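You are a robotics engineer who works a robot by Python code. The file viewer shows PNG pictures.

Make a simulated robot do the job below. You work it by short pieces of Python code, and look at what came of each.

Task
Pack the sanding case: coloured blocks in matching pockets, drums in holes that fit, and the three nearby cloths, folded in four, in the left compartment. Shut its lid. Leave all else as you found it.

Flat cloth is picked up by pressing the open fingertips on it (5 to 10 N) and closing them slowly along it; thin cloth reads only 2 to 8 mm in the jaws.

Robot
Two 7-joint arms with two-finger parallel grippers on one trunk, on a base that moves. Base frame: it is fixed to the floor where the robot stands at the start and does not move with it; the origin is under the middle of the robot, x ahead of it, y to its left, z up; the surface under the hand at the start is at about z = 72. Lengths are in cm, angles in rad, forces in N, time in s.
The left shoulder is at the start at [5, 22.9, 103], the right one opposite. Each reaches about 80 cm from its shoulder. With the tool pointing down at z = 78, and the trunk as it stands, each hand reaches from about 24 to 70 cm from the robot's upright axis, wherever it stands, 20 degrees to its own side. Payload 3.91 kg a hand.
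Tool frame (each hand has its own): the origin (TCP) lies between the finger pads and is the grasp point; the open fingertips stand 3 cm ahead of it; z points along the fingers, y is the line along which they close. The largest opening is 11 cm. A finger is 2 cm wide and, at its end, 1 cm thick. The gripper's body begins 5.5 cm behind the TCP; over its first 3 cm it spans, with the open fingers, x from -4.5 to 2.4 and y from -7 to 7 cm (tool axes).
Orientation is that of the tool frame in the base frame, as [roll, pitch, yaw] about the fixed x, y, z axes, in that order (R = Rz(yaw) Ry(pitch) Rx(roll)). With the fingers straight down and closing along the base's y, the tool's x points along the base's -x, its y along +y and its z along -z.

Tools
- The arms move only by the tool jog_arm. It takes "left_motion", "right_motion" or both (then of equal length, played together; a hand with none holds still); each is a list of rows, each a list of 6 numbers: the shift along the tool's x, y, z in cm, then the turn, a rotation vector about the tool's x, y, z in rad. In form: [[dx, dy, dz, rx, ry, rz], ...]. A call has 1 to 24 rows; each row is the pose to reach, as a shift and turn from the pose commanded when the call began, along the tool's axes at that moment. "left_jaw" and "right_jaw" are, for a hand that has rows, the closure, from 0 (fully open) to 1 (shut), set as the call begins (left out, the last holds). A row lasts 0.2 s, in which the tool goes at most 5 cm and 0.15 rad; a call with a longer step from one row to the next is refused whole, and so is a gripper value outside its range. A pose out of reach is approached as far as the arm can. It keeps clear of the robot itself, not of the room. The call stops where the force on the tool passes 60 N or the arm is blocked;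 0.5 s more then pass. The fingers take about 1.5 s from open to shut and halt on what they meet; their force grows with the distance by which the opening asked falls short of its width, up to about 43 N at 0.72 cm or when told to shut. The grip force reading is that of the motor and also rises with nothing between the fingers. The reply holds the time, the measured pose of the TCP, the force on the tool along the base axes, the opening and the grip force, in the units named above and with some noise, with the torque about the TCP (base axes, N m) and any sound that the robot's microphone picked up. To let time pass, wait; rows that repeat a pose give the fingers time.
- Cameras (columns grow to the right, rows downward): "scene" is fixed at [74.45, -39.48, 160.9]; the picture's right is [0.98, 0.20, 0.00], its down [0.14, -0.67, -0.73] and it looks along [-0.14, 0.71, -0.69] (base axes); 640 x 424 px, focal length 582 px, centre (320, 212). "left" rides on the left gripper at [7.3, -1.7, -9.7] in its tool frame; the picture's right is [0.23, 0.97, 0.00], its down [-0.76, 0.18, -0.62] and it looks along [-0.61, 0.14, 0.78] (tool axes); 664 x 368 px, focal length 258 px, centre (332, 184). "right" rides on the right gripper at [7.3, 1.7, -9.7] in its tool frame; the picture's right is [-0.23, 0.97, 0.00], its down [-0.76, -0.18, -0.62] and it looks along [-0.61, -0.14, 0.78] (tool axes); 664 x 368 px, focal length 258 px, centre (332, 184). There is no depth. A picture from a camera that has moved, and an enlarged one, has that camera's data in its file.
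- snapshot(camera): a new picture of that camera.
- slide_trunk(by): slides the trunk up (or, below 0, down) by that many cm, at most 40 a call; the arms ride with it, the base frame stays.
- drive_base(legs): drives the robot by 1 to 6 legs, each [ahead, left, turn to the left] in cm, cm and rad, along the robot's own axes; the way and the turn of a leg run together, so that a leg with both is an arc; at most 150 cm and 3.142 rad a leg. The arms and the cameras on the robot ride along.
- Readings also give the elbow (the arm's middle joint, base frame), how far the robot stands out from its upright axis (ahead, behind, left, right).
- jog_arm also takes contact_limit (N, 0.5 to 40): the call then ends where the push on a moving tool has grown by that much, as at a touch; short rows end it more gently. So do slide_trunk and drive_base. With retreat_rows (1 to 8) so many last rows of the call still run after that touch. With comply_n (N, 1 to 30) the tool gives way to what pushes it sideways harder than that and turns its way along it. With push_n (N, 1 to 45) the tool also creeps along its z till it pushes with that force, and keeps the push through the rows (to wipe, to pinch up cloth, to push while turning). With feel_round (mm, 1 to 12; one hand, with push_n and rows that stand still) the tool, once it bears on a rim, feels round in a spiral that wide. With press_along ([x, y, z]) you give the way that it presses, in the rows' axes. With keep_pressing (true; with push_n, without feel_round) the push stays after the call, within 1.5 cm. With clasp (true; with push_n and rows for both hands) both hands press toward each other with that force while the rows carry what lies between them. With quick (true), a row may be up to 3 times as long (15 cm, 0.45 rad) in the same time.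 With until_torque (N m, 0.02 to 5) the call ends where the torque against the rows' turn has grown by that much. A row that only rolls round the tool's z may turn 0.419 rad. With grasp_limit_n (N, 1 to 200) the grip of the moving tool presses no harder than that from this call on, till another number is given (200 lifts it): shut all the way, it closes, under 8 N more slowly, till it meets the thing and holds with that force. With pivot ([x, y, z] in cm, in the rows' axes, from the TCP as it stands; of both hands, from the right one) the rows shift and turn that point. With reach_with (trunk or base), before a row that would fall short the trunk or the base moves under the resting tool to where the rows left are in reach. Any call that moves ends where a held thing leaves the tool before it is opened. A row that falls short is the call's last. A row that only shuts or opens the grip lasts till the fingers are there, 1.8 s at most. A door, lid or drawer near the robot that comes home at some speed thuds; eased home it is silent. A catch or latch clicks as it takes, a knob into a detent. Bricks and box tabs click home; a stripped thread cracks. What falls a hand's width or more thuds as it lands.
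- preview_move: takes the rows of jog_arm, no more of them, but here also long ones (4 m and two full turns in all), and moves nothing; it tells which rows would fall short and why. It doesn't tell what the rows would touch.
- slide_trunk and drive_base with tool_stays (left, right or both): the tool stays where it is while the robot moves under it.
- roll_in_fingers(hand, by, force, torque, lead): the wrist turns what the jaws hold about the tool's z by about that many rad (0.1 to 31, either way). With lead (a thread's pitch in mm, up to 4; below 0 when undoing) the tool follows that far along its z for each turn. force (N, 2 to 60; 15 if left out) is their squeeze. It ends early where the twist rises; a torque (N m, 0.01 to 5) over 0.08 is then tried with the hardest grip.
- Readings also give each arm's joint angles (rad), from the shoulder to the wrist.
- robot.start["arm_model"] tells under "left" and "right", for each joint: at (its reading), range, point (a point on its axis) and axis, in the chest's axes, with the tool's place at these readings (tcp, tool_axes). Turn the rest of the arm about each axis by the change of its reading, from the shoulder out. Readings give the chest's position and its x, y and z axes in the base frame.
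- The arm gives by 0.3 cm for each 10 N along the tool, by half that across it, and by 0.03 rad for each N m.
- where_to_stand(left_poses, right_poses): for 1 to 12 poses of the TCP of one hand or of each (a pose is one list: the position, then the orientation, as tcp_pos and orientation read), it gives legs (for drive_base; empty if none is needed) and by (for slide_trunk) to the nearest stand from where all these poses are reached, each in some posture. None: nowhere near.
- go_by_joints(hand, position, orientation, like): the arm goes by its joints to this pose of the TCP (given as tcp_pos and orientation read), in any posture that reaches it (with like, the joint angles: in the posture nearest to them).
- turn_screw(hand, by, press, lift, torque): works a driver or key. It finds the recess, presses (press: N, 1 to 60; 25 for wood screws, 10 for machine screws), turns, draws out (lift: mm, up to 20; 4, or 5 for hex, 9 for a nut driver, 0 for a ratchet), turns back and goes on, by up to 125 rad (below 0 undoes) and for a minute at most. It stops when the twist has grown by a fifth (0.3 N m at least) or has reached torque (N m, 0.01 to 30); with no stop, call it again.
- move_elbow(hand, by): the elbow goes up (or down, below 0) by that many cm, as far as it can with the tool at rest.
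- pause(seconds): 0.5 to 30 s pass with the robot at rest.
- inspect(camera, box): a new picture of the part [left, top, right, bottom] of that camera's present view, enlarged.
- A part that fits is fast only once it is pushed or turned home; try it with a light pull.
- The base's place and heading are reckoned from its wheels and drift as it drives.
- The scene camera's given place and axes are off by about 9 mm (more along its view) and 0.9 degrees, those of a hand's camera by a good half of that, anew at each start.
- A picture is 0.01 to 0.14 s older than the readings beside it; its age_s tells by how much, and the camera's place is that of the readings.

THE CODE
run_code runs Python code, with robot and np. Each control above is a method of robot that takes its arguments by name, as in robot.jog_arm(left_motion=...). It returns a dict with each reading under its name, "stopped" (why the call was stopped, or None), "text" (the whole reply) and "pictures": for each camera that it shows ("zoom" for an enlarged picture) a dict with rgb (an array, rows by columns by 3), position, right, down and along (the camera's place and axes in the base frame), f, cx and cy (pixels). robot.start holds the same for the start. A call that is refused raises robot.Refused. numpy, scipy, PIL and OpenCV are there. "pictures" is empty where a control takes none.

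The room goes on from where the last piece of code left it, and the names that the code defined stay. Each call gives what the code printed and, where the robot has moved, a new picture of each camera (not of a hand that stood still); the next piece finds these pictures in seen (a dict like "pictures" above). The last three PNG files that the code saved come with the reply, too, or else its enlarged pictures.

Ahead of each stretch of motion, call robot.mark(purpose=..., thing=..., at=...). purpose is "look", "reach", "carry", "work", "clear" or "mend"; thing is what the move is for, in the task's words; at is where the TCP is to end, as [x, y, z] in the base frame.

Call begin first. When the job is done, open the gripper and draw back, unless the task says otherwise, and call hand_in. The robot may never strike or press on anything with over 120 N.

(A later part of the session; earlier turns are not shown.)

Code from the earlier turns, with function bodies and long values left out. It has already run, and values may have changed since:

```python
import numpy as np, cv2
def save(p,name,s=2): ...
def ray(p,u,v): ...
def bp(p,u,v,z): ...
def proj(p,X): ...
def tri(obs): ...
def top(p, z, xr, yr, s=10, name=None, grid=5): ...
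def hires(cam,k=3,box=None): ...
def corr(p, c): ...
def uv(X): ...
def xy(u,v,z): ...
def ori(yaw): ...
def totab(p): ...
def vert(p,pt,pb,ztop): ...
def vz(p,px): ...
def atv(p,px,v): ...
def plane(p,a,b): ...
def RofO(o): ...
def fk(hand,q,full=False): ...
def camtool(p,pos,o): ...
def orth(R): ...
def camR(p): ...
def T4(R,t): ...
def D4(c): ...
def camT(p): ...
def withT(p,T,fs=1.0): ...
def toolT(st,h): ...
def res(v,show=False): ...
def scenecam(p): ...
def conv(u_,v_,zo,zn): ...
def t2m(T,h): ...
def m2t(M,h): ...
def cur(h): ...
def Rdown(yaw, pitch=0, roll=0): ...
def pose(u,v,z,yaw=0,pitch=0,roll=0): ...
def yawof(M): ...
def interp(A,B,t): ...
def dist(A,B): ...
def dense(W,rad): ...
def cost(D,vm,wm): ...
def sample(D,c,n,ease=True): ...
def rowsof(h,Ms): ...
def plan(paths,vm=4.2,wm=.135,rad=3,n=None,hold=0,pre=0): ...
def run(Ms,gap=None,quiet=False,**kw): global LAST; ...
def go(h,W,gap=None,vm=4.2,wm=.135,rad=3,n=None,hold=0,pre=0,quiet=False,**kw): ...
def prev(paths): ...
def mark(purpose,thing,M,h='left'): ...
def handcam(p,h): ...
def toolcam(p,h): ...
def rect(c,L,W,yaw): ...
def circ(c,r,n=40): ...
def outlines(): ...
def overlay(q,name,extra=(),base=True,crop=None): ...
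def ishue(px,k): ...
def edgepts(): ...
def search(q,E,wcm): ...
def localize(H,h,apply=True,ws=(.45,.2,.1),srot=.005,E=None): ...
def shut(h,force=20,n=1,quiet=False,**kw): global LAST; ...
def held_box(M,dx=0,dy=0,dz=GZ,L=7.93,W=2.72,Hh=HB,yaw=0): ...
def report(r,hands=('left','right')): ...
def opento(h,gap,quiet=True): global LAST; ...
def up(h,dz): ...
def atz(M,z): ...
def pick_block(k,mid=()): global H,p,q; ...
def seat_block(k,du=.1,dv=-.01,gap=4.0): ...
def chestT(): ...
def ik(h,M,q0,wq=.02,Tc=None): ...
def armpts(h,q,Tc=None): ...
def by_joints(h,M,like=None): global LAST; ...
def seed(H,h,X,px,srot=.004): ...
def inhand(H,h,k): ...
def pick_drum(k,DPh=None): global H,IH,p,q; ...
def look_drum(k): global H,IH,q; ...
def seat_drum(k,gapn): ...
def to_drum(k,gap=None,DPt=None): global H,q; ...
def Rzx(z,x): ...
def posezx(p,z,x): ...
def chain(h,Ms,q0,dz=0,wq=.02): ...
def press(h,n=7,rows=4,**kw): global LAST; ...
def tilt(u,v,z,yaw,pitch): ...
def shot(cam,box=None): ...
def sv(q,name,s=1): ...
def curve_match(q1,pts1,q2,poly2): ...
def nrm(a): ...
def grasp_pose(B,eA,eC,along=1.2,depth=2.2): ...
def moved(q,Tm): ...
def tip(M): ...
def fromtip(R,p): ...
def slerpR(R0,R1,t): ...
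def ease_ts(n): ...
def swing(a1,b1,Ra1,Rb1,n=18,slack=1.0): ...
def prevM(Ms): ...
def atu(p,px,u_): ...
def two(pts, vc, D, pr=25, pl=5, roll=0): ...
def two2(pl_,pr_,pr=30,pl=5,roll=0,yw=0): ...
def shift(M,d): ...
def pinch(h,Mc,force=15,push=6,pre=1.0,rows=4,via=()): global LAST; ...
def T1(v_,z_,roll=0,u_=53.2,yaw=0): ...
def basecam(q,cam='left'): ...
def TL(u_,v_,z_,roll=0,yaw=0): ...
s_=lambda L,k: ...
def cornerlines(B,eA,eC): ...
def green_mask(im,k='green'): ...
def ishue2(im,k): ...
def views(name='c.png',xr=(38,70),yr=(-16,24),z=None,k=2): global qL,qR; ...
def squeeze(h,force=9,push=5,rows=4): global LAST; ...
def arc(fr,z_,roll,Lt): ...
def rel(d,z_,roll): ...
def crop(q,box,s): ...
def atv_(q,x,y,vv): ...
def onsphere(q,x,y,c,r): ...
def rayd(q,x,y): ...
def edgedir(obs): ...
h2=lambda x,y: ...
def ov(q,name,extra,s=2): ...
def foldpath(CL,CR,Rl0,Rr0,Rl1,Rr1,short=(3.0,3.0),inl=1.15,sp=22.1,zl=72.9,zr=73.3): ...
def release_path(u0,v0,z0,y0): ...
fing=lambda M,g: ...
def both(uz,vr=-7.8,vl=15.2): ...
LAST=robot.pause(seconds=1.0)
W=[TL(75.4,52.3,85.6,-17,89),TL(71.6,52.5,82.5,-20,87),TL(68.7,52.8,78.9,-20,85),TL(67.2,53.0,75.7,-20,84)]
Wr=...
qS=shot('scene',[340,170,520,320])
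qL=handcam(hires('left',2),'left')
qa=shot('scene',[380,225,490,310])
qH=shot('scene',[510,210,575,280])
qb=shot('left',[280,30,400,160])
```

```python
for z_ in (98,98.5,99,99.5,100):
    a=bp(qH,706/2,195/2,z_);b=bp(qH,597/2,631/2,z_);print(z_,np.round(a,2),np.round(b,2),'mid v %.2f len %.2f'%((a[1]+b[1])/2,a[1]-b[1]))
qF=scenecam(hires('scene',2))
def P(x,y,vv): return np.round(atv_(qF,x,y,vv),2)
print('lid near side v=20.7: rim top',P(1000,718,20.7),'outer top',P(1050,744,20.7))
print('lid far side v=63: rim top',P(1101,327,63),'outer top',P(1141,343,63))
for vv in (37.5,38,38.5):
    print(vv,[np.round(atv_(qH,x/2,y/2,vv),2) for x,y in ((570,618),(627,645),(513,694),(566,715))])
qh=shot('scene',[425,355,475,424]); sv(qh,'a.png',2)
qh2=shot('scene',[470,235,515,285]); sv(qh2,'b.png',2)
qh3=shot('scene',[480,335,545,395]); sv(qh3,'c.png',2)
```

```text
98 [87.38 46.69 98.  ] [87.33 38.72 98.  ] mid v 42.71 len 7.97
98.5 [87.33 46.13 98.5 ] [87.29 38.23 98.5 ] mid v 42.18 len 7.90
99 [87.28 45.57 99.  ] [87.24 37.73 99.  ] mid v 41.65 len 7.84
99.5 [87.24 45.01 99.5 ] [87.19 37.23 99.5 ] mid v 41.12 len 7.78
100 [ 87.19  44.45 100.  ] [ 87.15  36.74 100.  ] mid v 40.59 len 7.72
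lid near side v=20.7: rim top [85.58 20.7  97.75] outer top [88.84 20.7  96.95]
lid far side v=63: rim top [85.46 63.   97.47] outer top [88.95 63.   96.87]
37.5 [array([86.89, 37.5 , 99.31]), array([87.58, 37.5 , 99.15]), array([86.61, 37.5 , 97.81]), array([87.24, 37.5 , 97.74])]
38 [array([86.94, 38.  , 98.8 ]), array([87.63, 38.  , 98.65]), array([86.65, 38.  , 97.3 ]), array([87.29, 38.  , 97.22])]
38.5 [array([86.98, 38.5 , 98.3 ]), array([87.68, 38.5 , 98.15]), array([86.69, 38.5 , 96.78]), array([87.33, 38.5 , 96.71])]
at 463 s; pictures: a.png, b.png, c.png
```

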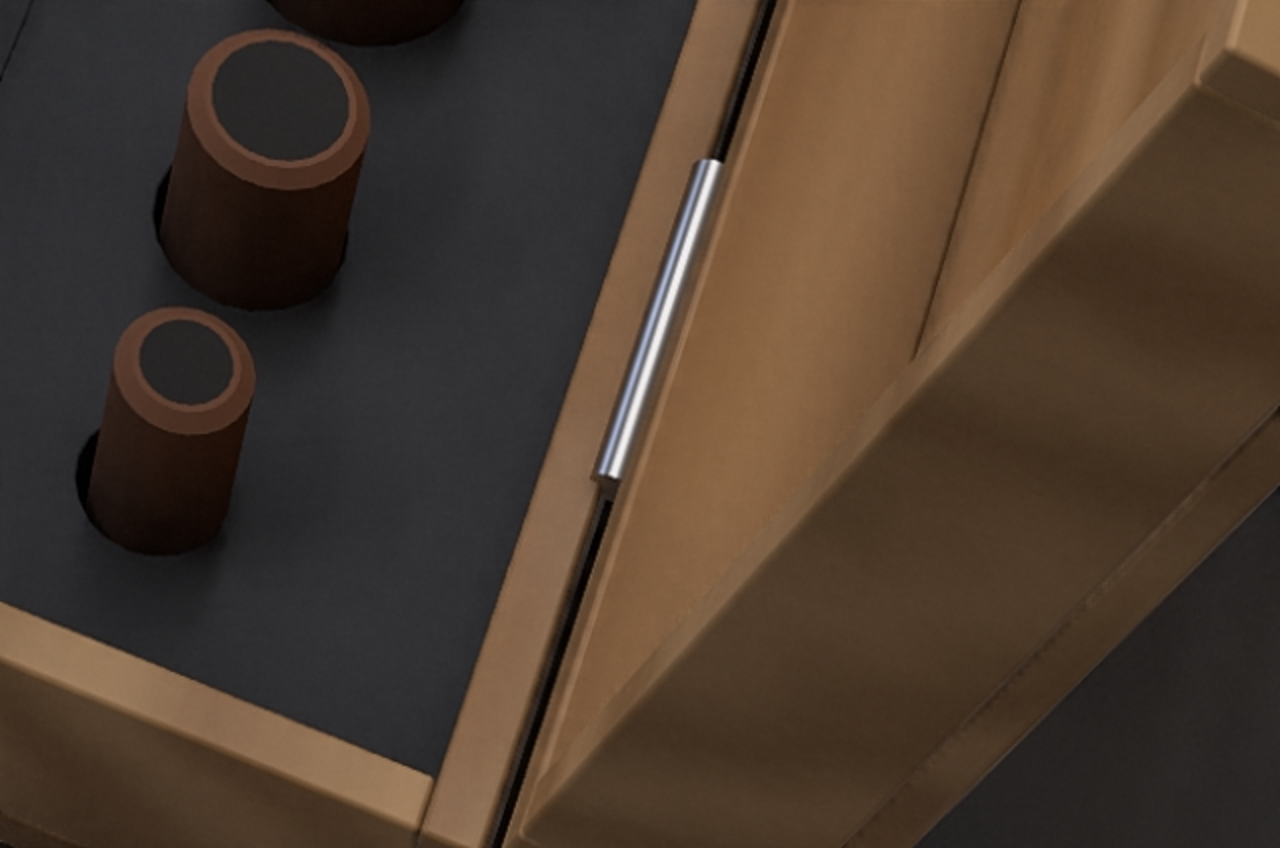

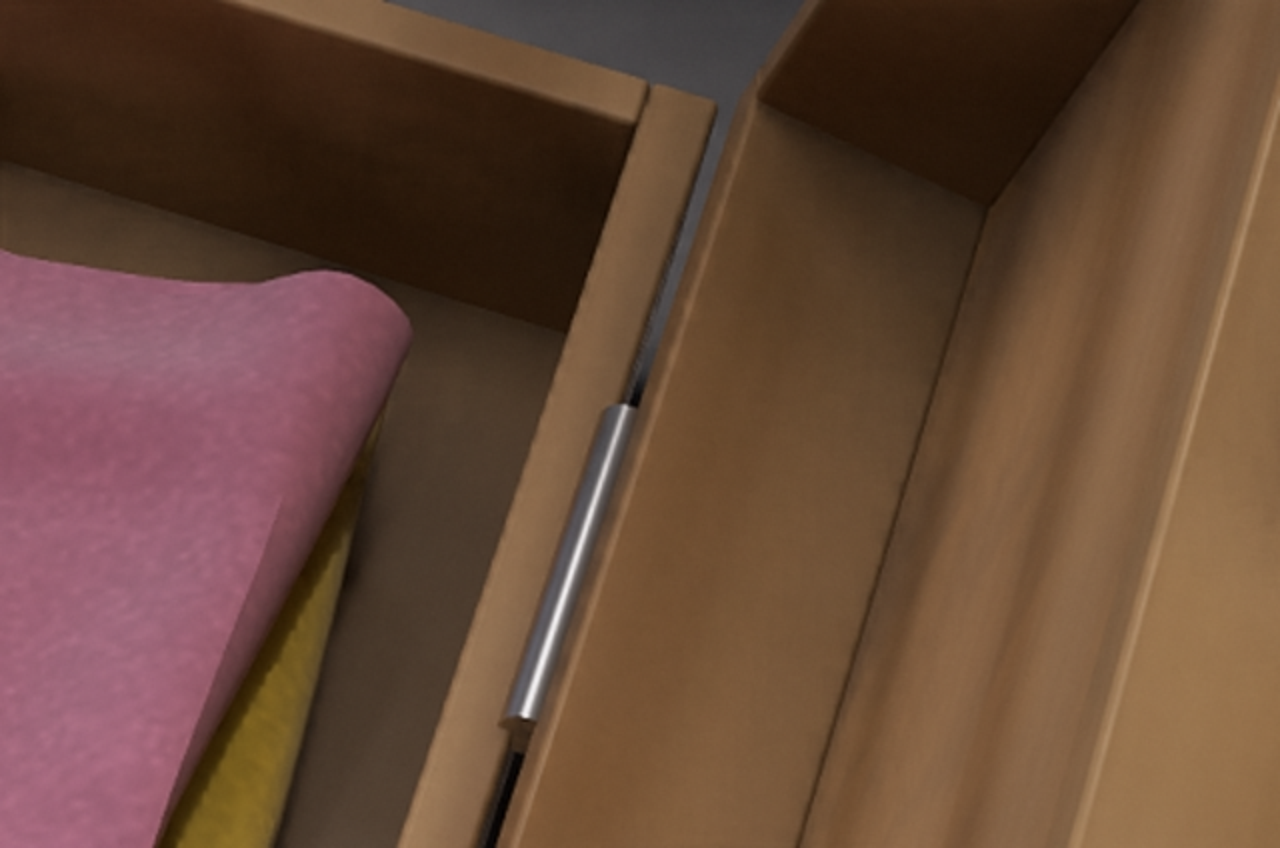

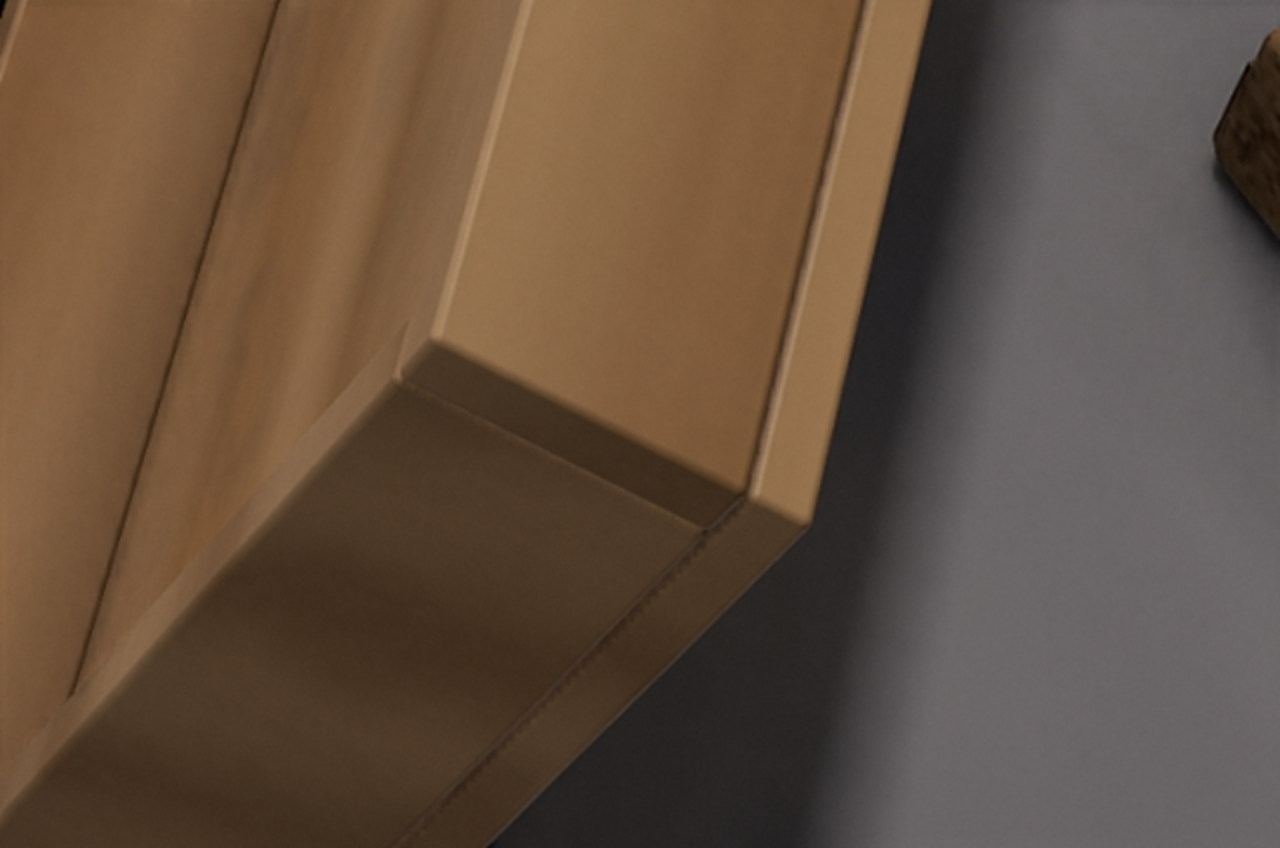

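```python
import inspect as _i
q=hires('scene',2)
sv(q,'s.png',1)
print(cur('left'))
```

```text
[[-0.548 -0.83   0.104 64.874]
 [-0.837  0.543 -0.07  48.916]
 [ 0.002 -0.125 -0.992 92.241]
 [ 0.     0.     0.     1.   ]]
at 463 s; pictures: s.png
```

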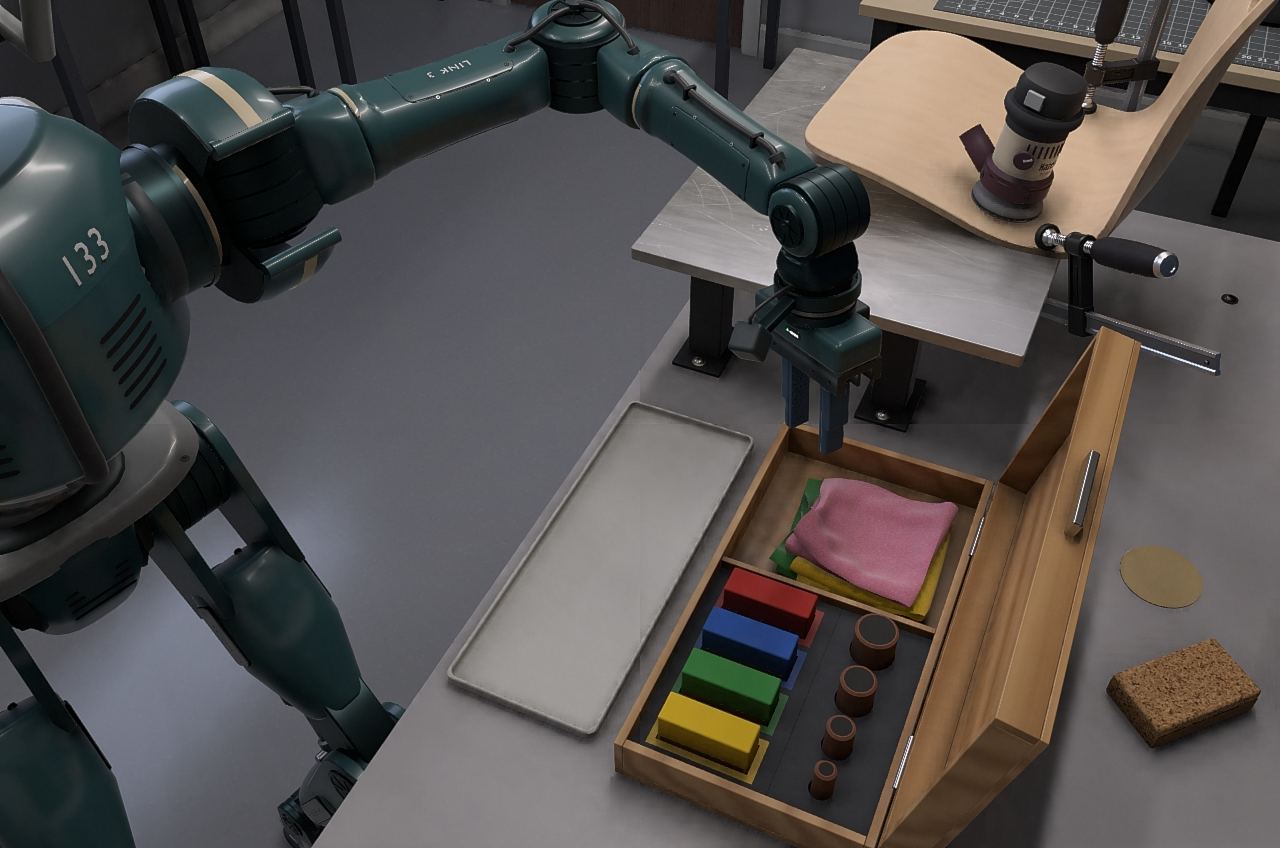

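```python
HG=np.array([80.9,76.15])
def lidpt(a,r,t):
    # a: opening angle deg; r: along lid from the hinge; t: across lid (toward its outer top)
    a=np.radians(a); er=np.array([-np.cos(a),np.sin(a)]); et=np.array([np.sin(a),np.cos(a)])
    return HG+r*er+t*et
print(lidpt(102,22,0),lidpt(102,22,3.4),lidpt(102,22,1.55),lidpt(102,23.55,1.55))
def lidpose(a,pitch,r=23.1,t=1.55,d=0.35,v=41.85):
    P=lidpt(a,r,t);R=Rdown(0,pitch)
    return fromtip(R,np.array([P[0],v,P[1]])+d*R[:,2])
for j in robot.start['arm_model']['left']['joints'] if 'joints' in robot.start['arm_model']['left'] else []: print(j['range'])
print([k for k in LAST.keys()])
q0=LAST['left_joints'] if 'left_joints' in LAST else None
print(q0)
print(LAST['text'])
```

```text
[85.474 97.669] [88.8   96.962] [86.99  97.347] [87.312 98.863]
['stopped', 'text', 'time_s', 'left_tcp_pos', 'left_orientation', 'left_wrist_force', 'left_torque', 'left_finger_gap', 'left_grip_force', 'left_joint angles', 'left_elbow', 'right_tcp_pos', 'right_orientation', 'right_wrist_force', 'right_torque', 'right_finger_gap', 'right_grip_force', 'right_joint angles', 'right_elbow', "left joints allow a turn about the tool's z of", 'trunk travel left (down, up)', 'robot x, y, heading', 'stands out', 'chest position', 'chest axes', 'pictures']
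None
time_s: 463.3
left_tcp_pos: [73.27, 34.35, 92.24]
left_orientation: [-3.021, 0.0, -2.36]
left_wrist_force: [0.4, -0.1, -0.6]
left_torque: [0.01, 0.04, -0.01]
left_finger_gap: 3.64
left_grip_force: 0.0
left_joint angles: [1.868, 1.393, -1.918, 1.613, 1.628, -1.393, 1.503]
left_elbow: [47.81, 54.31, 112.7]
right_tcp_pos: [41.78, -23.37, 91.94]
right_orientation: [-3.066, 0.178, -1.944]
right_wrist_force: [0.2, -0.2, -0.3]
right_torque: [0.03, 0.01, 0.01]
right_finger_gap: 3.98
right_grip_force: 0.0
right_joint angles: [1.646, 0.874, -1.684, 1.888, 1.656, -1.319, -0.7]
right_elbow: [12.02, -38.5, 112.59]
left joints allow a turn about the tool's z of: [4.363, -1.396]
trunk travel left (down, up): [-33.3, 17.0]
robot x, y, heading: [11.35, 14.31, -0.511]
stands out: [51.0, 30.0, 59.0, 52.0]
chest position: [11.2, 13.97, 111.17]
chest axes: [[0.872, -0.4895, -0.0001], [0.4895, 0.872, -0.0001], [0.0001, 0.0, 1.0]]
at 463 s; pictures: none, as the robot has not moved
```

```python
am=robot.start['arm_model']['left']
print(am if len(str(am))<2500 else str(am)[:2500])
q0=LAST['left_joint angles']
for p0,p1 in [(25,55),(30,50),(35,45)]:
    print(p0,p1)
    arc=[lidpose(a,p0+(p1-p0)*(102-a)/102) for a in [102,85,68,51,34,17,0]]
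    pre=shift(arc[0],[0,0,0]) if False else T4(arc[0][:3,:3],arc[0][:3,3]+np.array([-2,0,4.5]))
    chain('left',[interp(cur('left'),pre,.5),pre]+arc,q0)
    prevM({'left':[pre]+arc})
```

```text
{'at': [-0.2625, 2.21308, 0.58172, 1.75702, 2.23001, -1.67011, 0.49969], 'range': [[-1.15192, 2.96706], [-0.40143, 2.56563], [-2.56563, 2.56563], [0.03491, 2.51327], [-2.86234, 2.86234], [-2.00713, 2.00713], [-3.00197, 3.00197]], 'point': [[5.0, 16.46, 0.0], [5.0, 22.9, 0.0], [6.45, 30.35, 5.38], [11.66, 47.07, 18.35], [20.72, 43.99, 20.5], [38.6, 34.37, 22.49], [38.58, 34.36, 16.99]], 'axis': [[0.0, -1.0, 0.0], [0.9658, 0.0, -0.2594], [-0.1554, -0.8008, -0.5785], [0.357, 0.5005, -0.7887], [-0.8764, 0.4716, -0.0974], [-0.4742, -0.8804, 0.0033], [0.0031, 0.002, 1.0]], 'slides': [False, False, False, False, False, False, False], 'tcp': [38.54, 34.33, 3.49], 'tool_axes': [[-1.0, -0.0056, 0.0031], [-0.0056, 1.0, -0.002], [-0.0031, -0.002, -1.0]]}
25 55
   [74. 45. 99.] q [ 1.91  1.1  -1.88  1.31  1.59 -1.38  1.  ] err 0.00 elbow [ 42.  58. 116.]
   [ 84.  42. 105.] q [ 1.89  0.78 -1.81  0.8   1.61 -1.3   0.32] err 0.00 elbow [ 47.  49. 118.]
   [ 86.  42. 101.] q [ 1.78  0.71 -1.8   0.67  1.63 -1.22  0.26] err 0.00 elbow [ 49.  47. 116.]
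   [ 79.  42. 102.] q [ 1.88  1.05 -1.82  1.32  1.43 -1.2   0.61] err 0.00 elbow [ 43.  56. 116.]
   [ 72.  42. 100.] q [ 1.91  1.28 -1.83  1.75  1.24 -1.19  0.84] err 0.00 elbow [ 39.  61. 114.]
   [66. 42. 97.] q [ 1.87  1.47 -1.86  2.08  1.01 -1.16  1.04] err 0.00 elbow [ 34.  64. 112.]
   [61. 42. 92.] q [ 1.77  1.61 -1.97  2.3   0.68 -1.08  1.26] err 0.00 elbow [ 30.  66. 111.]
   [57. 42. 86.] q [ 1.61  1.62 -2.16  2.37  0.2  -1.01  1.59] err 0.00 elbow [ 30.  66. 110.]
   [56. 42. 79.] q [ 1.38  1.46 -2.29  2.26 -0.27 -1.06  2.02] err 0.00 elbow [ 34.  64. 109.]
every row is in reach
30 50
   [74. 45. 99.] q [ 1.92  1.13 -1.88  1.36  1.54 -1.35  1.04] err 0.00 elbow [ 42.  58. 116.]
   [ 84.  42. 105.] q [ 1.9   0.86 -1.83  0.97  1.54 -1.21  0.41] err 0.00 elbow [ 46.  51. 118.]
   [ 86.  42. 101.] q [ 1.8   0.81 -1.82  0.85  1.56 -1.12  0.37] err 0.00 elbow [ 48.  50. 116.]
   [ 79.  42. 102.] q [ 1.89  1.08 -1.84  1.39  1.37 -1.14  0.66] err 0.00 elbow [ 43.  57. 116.]
   [ 72.  42. 100.] q [ 1.92  1.29 -1.85  1.78  1.21 -1.17  0.86] err 0.00 elbow [ 38.  61. 114.]
   [66. 42. 97.] q [ 1.88  1.47 -1.88  2.08  1.01 -1.16  1.04] err 0.00 elbow [ 34.  64. 112.]
   [61. 42. 92.] q [ 1.79  1.6  -1.98  2.29  0.73 -1.09  1.23] err 0.00 elbow [ 30.  66. 111.]
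   [57. 42. 86.] q [ 1.65  1.62 -2.15  2.36  0.32 -1.01  1.51] err 0.00 elbow [ 30.  66. 110.]
   [56. 42. 79.] q [ 1.44  1.48 -2.27  2.27 -0.1  -1.    1.9 ] err 0.00 elbow [ 33.  65. 109.]
every row is in reach
35 45
   [74. 45. 99.] q [ 1.92  1.15 -1.89  1.42  1.5  -1.32  1.07] err 0.00 elbow [ 41.  59. 116.]
   [ 84.  42. 105.] q [ 1.92  0.93 -1.84  1.1   1.47 -1.13  0.5 ] err 0.00 elbow [ 45.  53. 117.]
   [ 86.  42. 101.] q [ 1.81  0.88 -1.85  1.    1.48 -1.03  0.47] err 0.00 elbow [ 47.  52. 116.]
   [ 79.  42. 101.] q [ 1.9   1.11 -1.86  1.45  1.31 -1.09  0.71] err 0.00 elbow [ 42.  58. 116.]
   [ 72.  42. 100.] q [ 1.93  1.31 -1.86  1.8   1.17 -1.15  0.89] err 0.00 elbow [ 38.  62. 114.]
   [66. 42. 97.] q [ 1.9   1.47 -1.9   2.08  1.01 -1.16  1.04] err 0.00 elbow [ 34.  64. 112.]
   [61. 42. 92.] q [ 1.81  1.59 -1.98  2.28  0.78 -1.1   1.2 ] err 0.00 elbow [ 31.  66. 111.]
   [57. 42. 86.] q [ 1.68  1.61 -2.14  2.34  0.45 -1.02  1.44] err 0.00 elbow [ 30.  66. 110.]
   [56. 42. 80.] q [ 1.5   1.5  -2.26  2.27  0.08 -0.96  1.77] err 0.00 elbow [ 33.  65. 110.]
every row is in reach
at 463 s; pictures: scene
```

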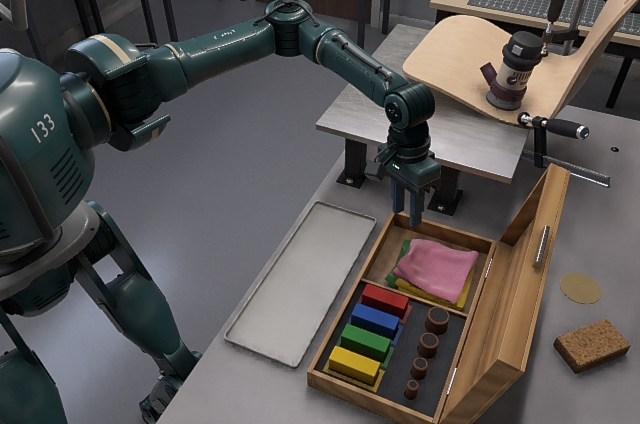

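```python
P0,P1=24,56
G0=lidpose(102,P0)
pre=T4(G0[:3,:3],G0[:3,3]-4.2*G0[:3,2])
mid=interp(cur('left'),pre,.55);mid[:3,3]=[73.5,44.5,103.5]
Ms=plan({'left':[mid,pre]},rad=6)
for M in Ms['left']: print(np.round(tip(M),1),end=' ')
print()
mark('reach','lid handle of the sanding case',G0)
run(Ms,gap={'left':10.2})
qL=hires('left',2);qL=handcam(qL,'left');sv(qL,'l.png')
qS=shot('scene',[470,140,620,300]);sv(qS,'s.png')
```

```text
[66.5 48.1 90.8] [68.6 47.2 93.5] [70.7 46.2 96.1] [73.  45.3 98.4] [ 75.6  44.4 100. ] [ 78.6  43.6 101. ] [ 81.8  42.8 101.5] [ 84.4  42.2 101.8] [ 85.7  41.8 101.9] 
left pos [ 84.45  42.02 104.65] yaw 0.3 z [ 0.405  0.002 -0.914] F [-0.1, -0.3, -0.9] gap 10.19 grip 0.0 q [ 1.88  0.75 -1.85  0.74  1.66 -1.3   0.29]
   | time_s: 465.5
at 465 s; pictures: scene, left, l.png, s.png
```

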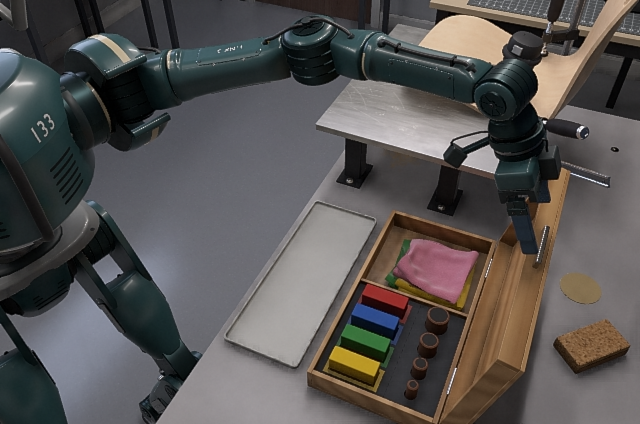

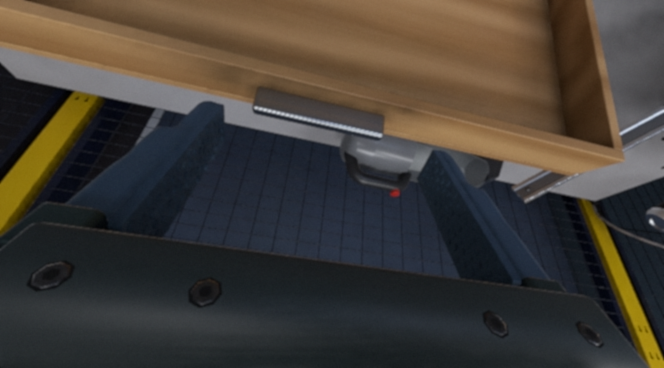

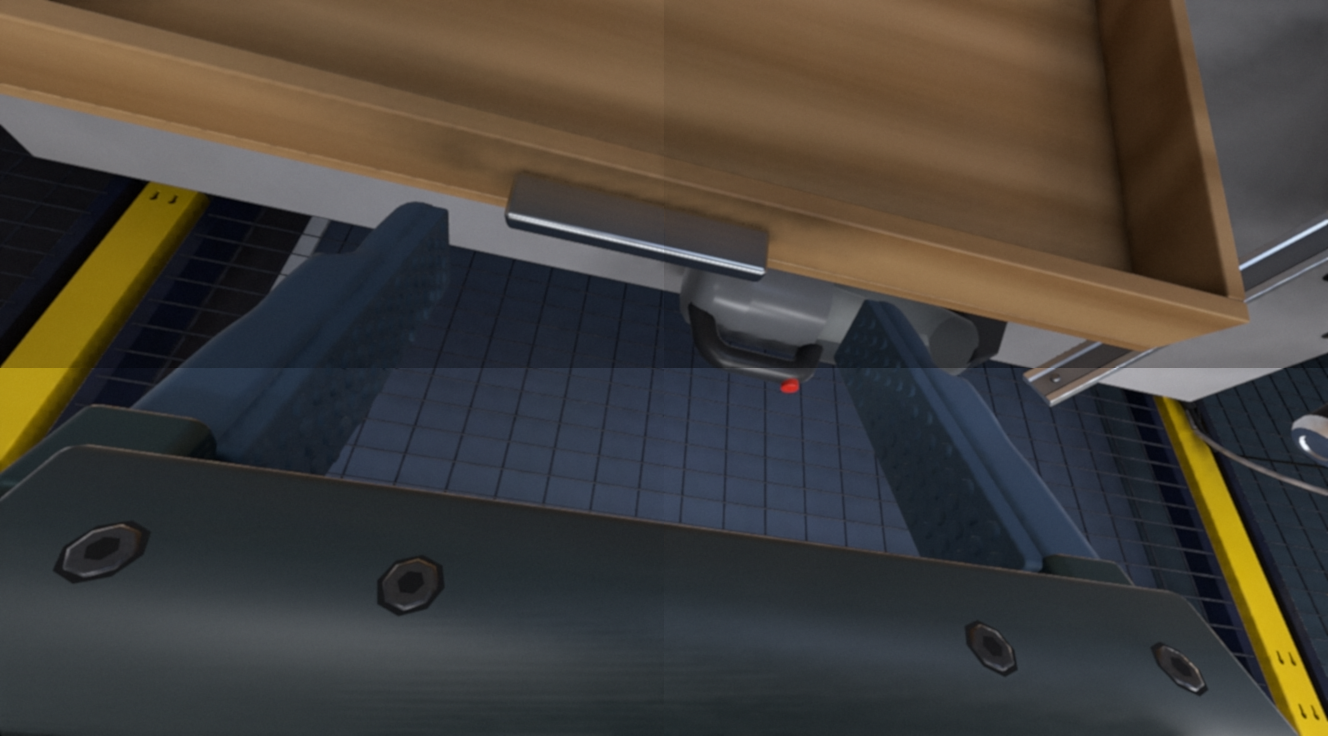

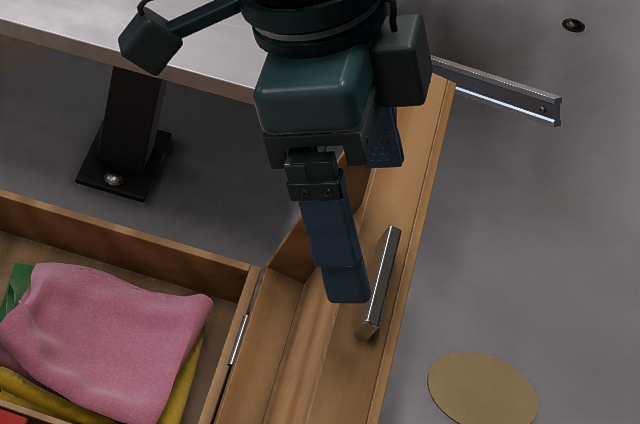

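```python
def L3(a,r,t,v):
    p=lidpt(a,r,t);return [p[0],v,p[1]]
def lidlines(a,v0=37.9,v1=45.8,tc=1.55,rh=23.55):
    o=[]
    for t in (0,3.4): o.append([L3(a,22,t,v) for v in np.linspace(20.7,63,12)])
    for v in (20.7,63): o.append([L3(a,0,0,v),L3(a,22,0,v),L3(a,22,3.4,v)])
    for t in (tc-.375,tc+.375): o.append([L3(a,22,t,v0),L3(a,rh,t,v0),L3(a,rh,t,v1),L3(a,22,t,v1),L3(a,22,t,v0)])
    return o
def fingl(M,gap):
    o=[]
    for s in (-1,1):
        o.append([(M@np.array([x,s*gap/2,z,1]))[:3] for x,z in [(1,0),(1,3),(-1,3),(-1,0)]])
    return o
ov(qL,'l.png',lidlines(102)+fingl(cur('left'),10.19),1)
ov(qS,'s.png',lidlines(102)+fingl(cur('left'),10.19),2)
```

```text
at 465 s; pictures: l.png, s.png
```

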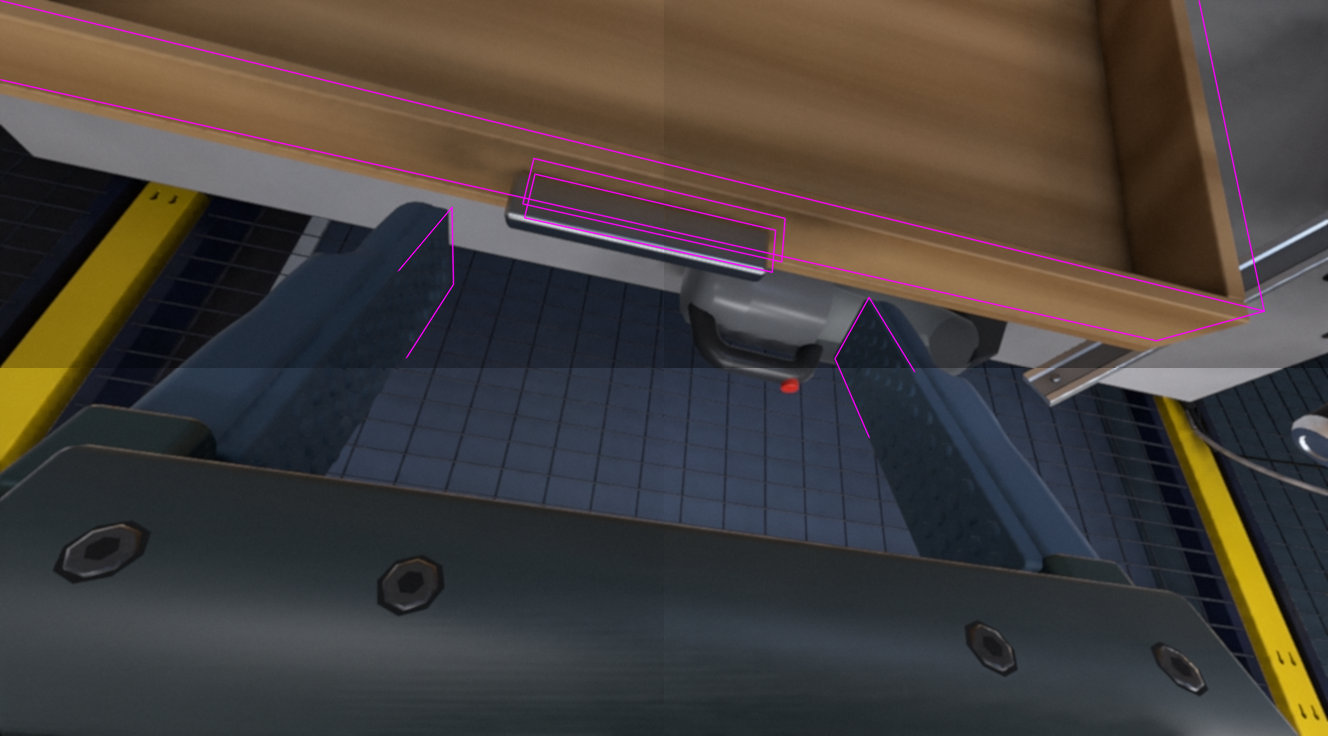

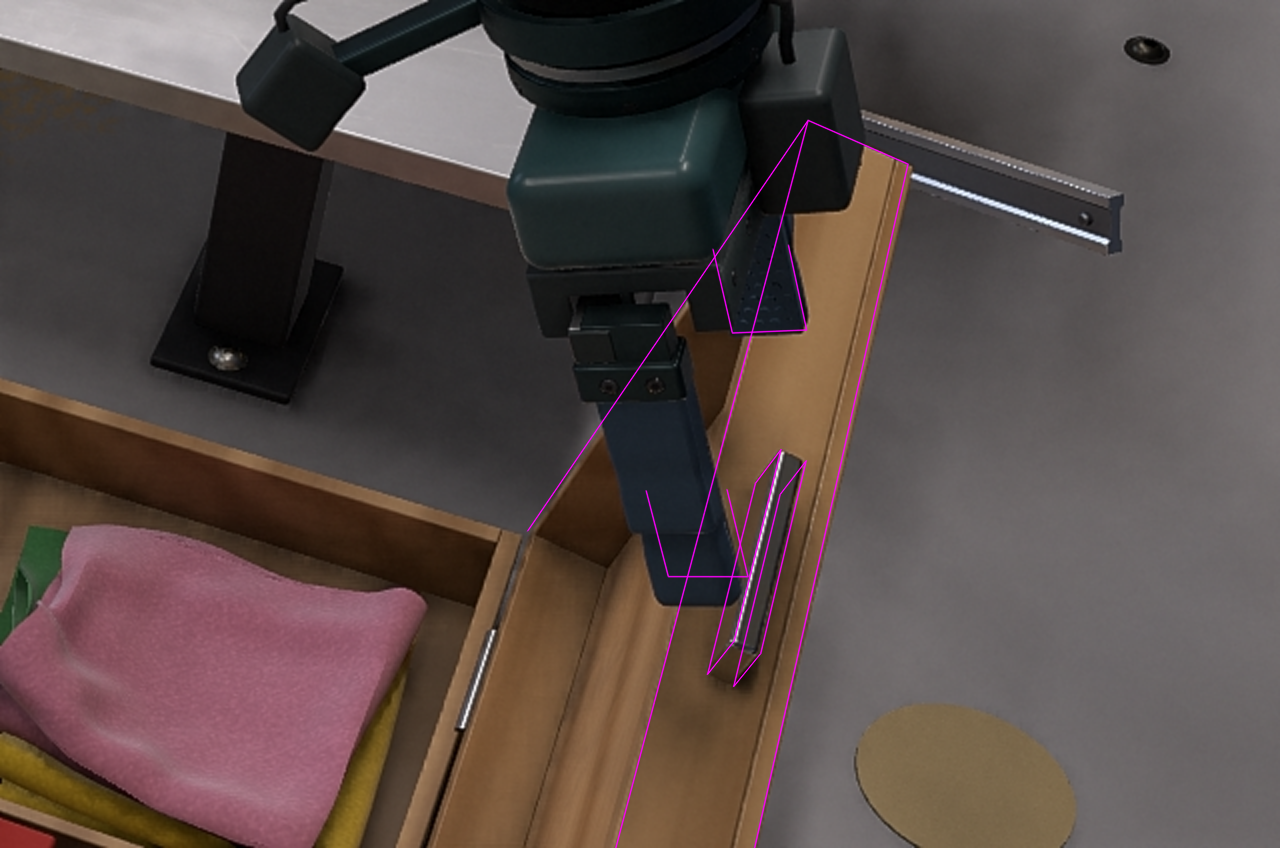

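```python
qZ=shot('left',[235,60,405,154]);sv(qZ,'l.png',2)
qH2=shot('scene',[515,218,565,273]);sv(qH2,'s.png',2)
print(qZ['rgb'].shape,qH2['rgb'].shape)
```

```text
(368, 664, 3) (424, 640, 3)
at 465 s; pictures: l.png, s.png
```

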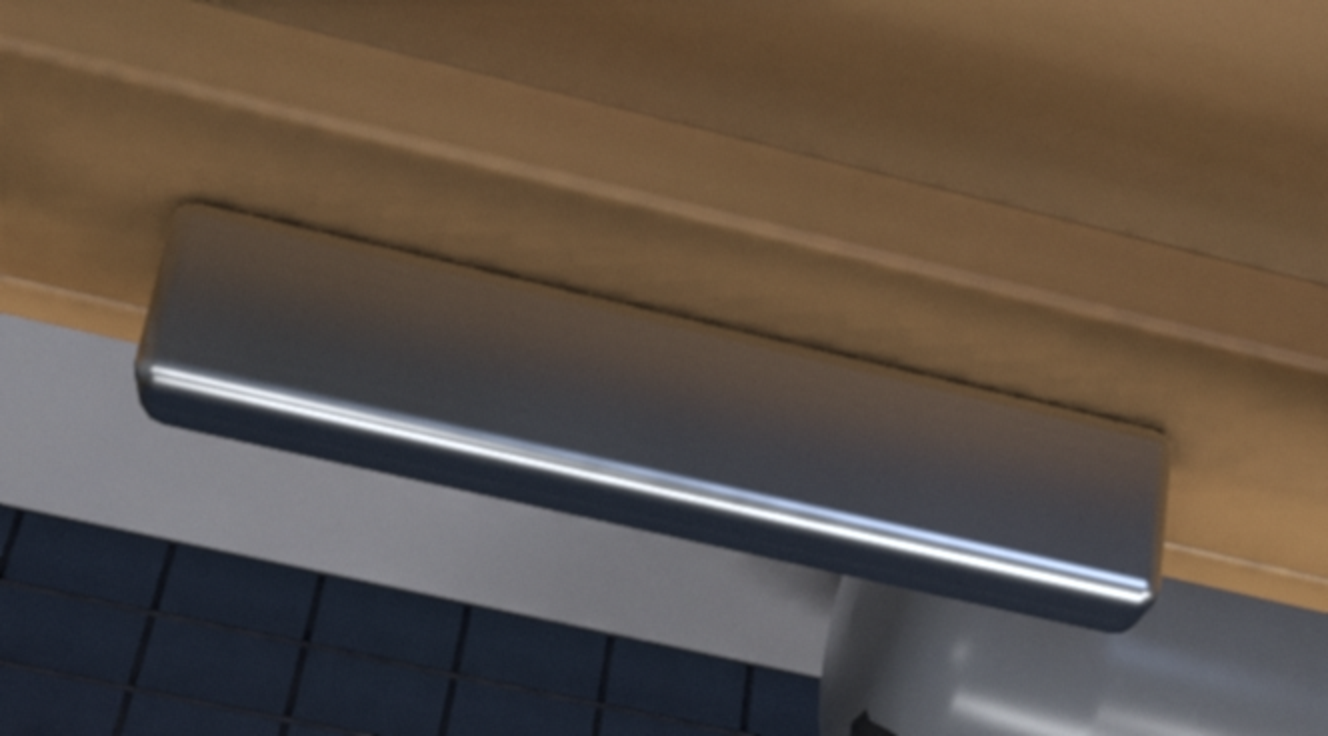

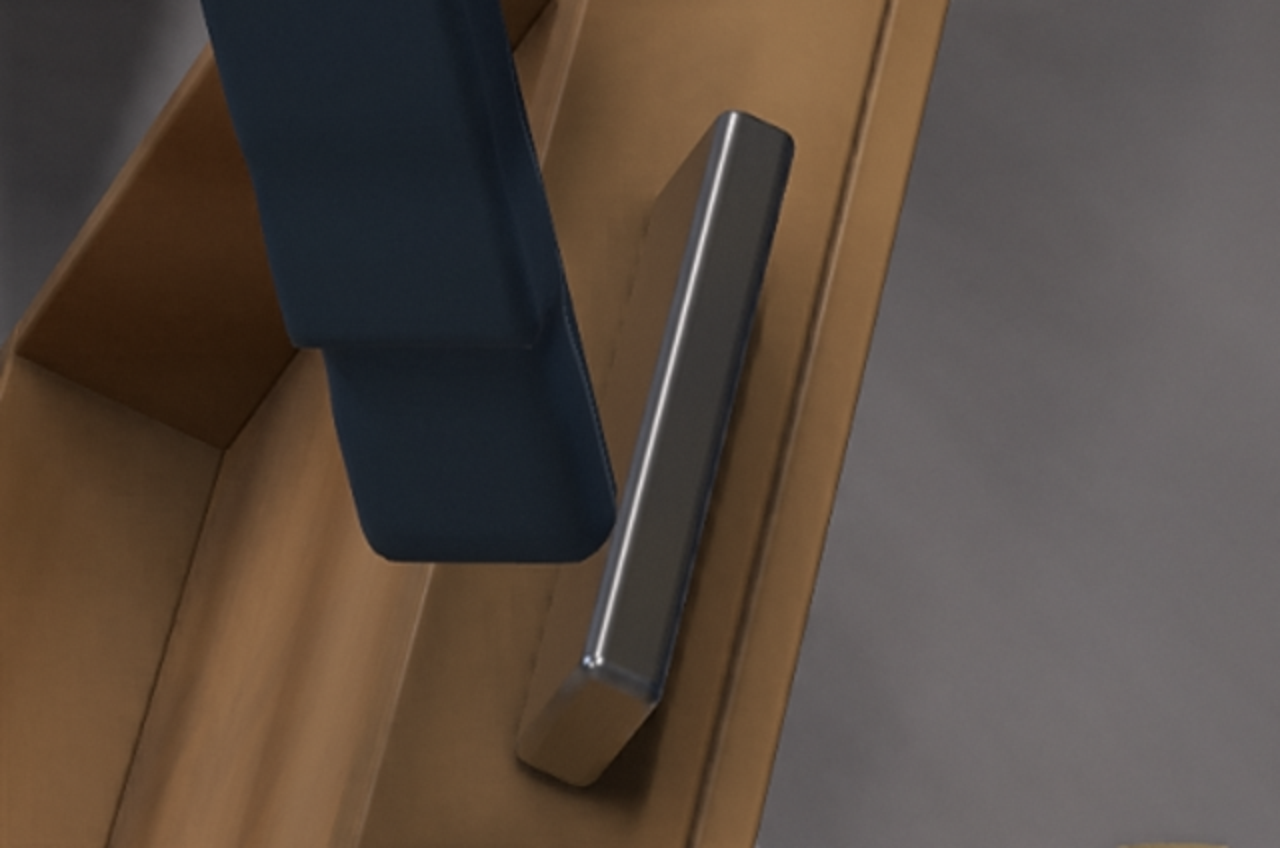

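```python
from scipy.optimize import least_squares
# box corners: (r 0/1, t 0/1, v 0/1)
obsL=[((0,0,0),(178,198)),((0,0,1),(1172,432)),((1,0,0),(132,370)),((1,0,1),(1158,600)),((1,1,0),(152,422)),((1,1,1),(1126,638))]
obsS=[((0,0,0),(513,757)),((0,1,0),(587,792)),((1,0,0),(588,664)),((1,1,0),(660,700)),((1,0,1),(728,105)),((1,1,1),(798,138))]
def hb(x,c):
    u,v,z,L,h,th=x
    a=np.radians(102);er=np.array([-np.cos(a),0,np.sin(a)]);et=np.array([np.sin(a),0,np.cos(a)])
    return np.array([u,v,z])+er*h*c[0]+et*th*(c[1]-.5)+np.array([0,1,0])*L*(c[2]-.5)
def res(x):
    r=[]
    for c,p in obsL: r+=list((proj(qZ,hb(x,c))-np.array(p)/2)/qZ['f']*17)
    for c,p in obsS: r+=list((proj(qH2,hb(x,c))-np.array(p)/2)/qH2['f']*90)
    return r
s=least_squares(res,[87,41.8,97.3,7.9,1.55,.75]);print(np.round(s.x,2),np.round(s.fun,2))
HB=s.x
ov(qL,'l.png',[[hb(HB,c) for c in [(0,t,0),(1,t,0),(1,t,1),(0,t,1),(0,t,0)]] for t in (0,1)],1)
print(lidpt(102,22,1.55))
# lid corners in the left cam vs scene
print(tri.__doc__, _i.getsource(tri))
```

```text
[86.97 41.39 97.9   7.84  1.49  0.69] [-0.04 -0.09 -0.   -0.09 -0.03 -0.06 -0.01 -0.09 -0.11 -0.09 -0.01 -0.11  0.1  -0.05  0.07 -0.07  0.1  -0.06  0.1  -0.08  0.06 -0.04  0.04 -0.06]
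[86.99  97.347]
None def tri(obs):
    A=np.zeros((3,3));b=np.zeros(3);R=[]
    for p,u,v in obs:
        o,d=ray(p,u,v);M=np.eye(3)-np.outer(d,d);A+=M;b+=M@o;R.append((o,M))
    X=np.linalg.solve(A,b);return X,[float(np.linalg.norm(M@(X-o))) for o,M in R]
at 465 s; pictures: l.png
```

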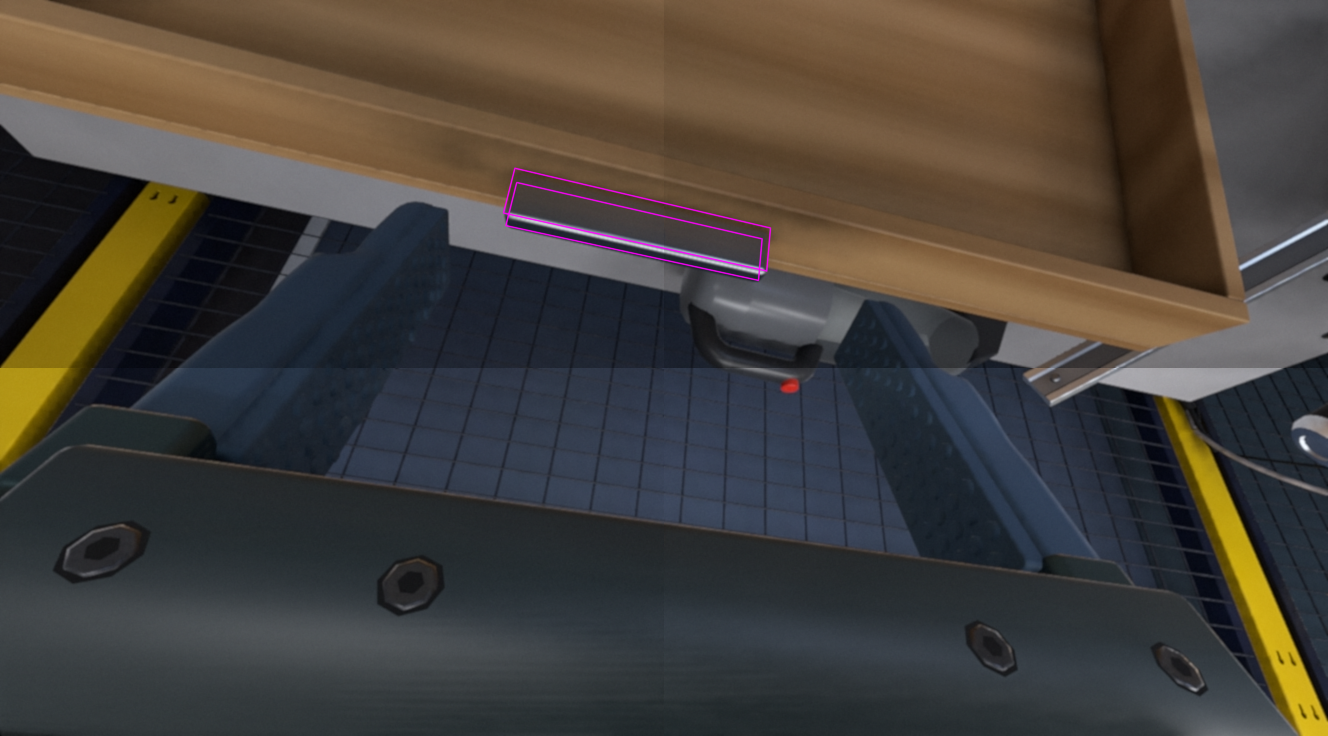

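```python
def lidpose2(a,pitch=None,d=0.35):
    s=(102-a)/102
    if pitch is None: pitch=P0+(P1-P0)*s
    return lidpose(a,pitch,r=22.54+1.05-0.3*s,t=1.42,d=d,v=41.4+0.25*s)
G0=lidpose2(102)
print(np.round(tip(G0),2))
mark('reach','lid handle of the sanding case',G0)
near=T4(G0[:3,:3],G0[:3,3]-1.2*G0[:3,2])
r=go('left',[near,G0],gap=9.4,n=5,rad=1,contact_limit=4)
if not r['stopped']:
    shut('left',15)
qZ=shot('left',[170,20,490,197]);sv(qZ,'l.png',2)
qH2=shot('scene',[500,205,580,290]);sv(qH2,'s.png',2)
```

```text
[87.34 41.4  98.61]
left pos [ 86.15  41.35 101.38] yaw 0.2 z [ 0.405  0.002 -0.914] F [-0.2, 0.0, -0.4] gap 9.44 grip 0.0 q [ 1.79  0.68 -1.82  0.61  1.67 -1.24  0.24]
   | time_s: 467.5
left pos [ 86.09  41.41 101.3 ] yaw 0.1 z [ 0.41   0.005 -0.912] F [-0.5, 1.9, -0.4] gap 7.98 grip 12.8 q [ 1.79  0.68 -1.83  0.63  1.66 -1.24  0.24]
   | time_s: 469.1
at 469 s; pictures: scene, left, l.png, s.png
```

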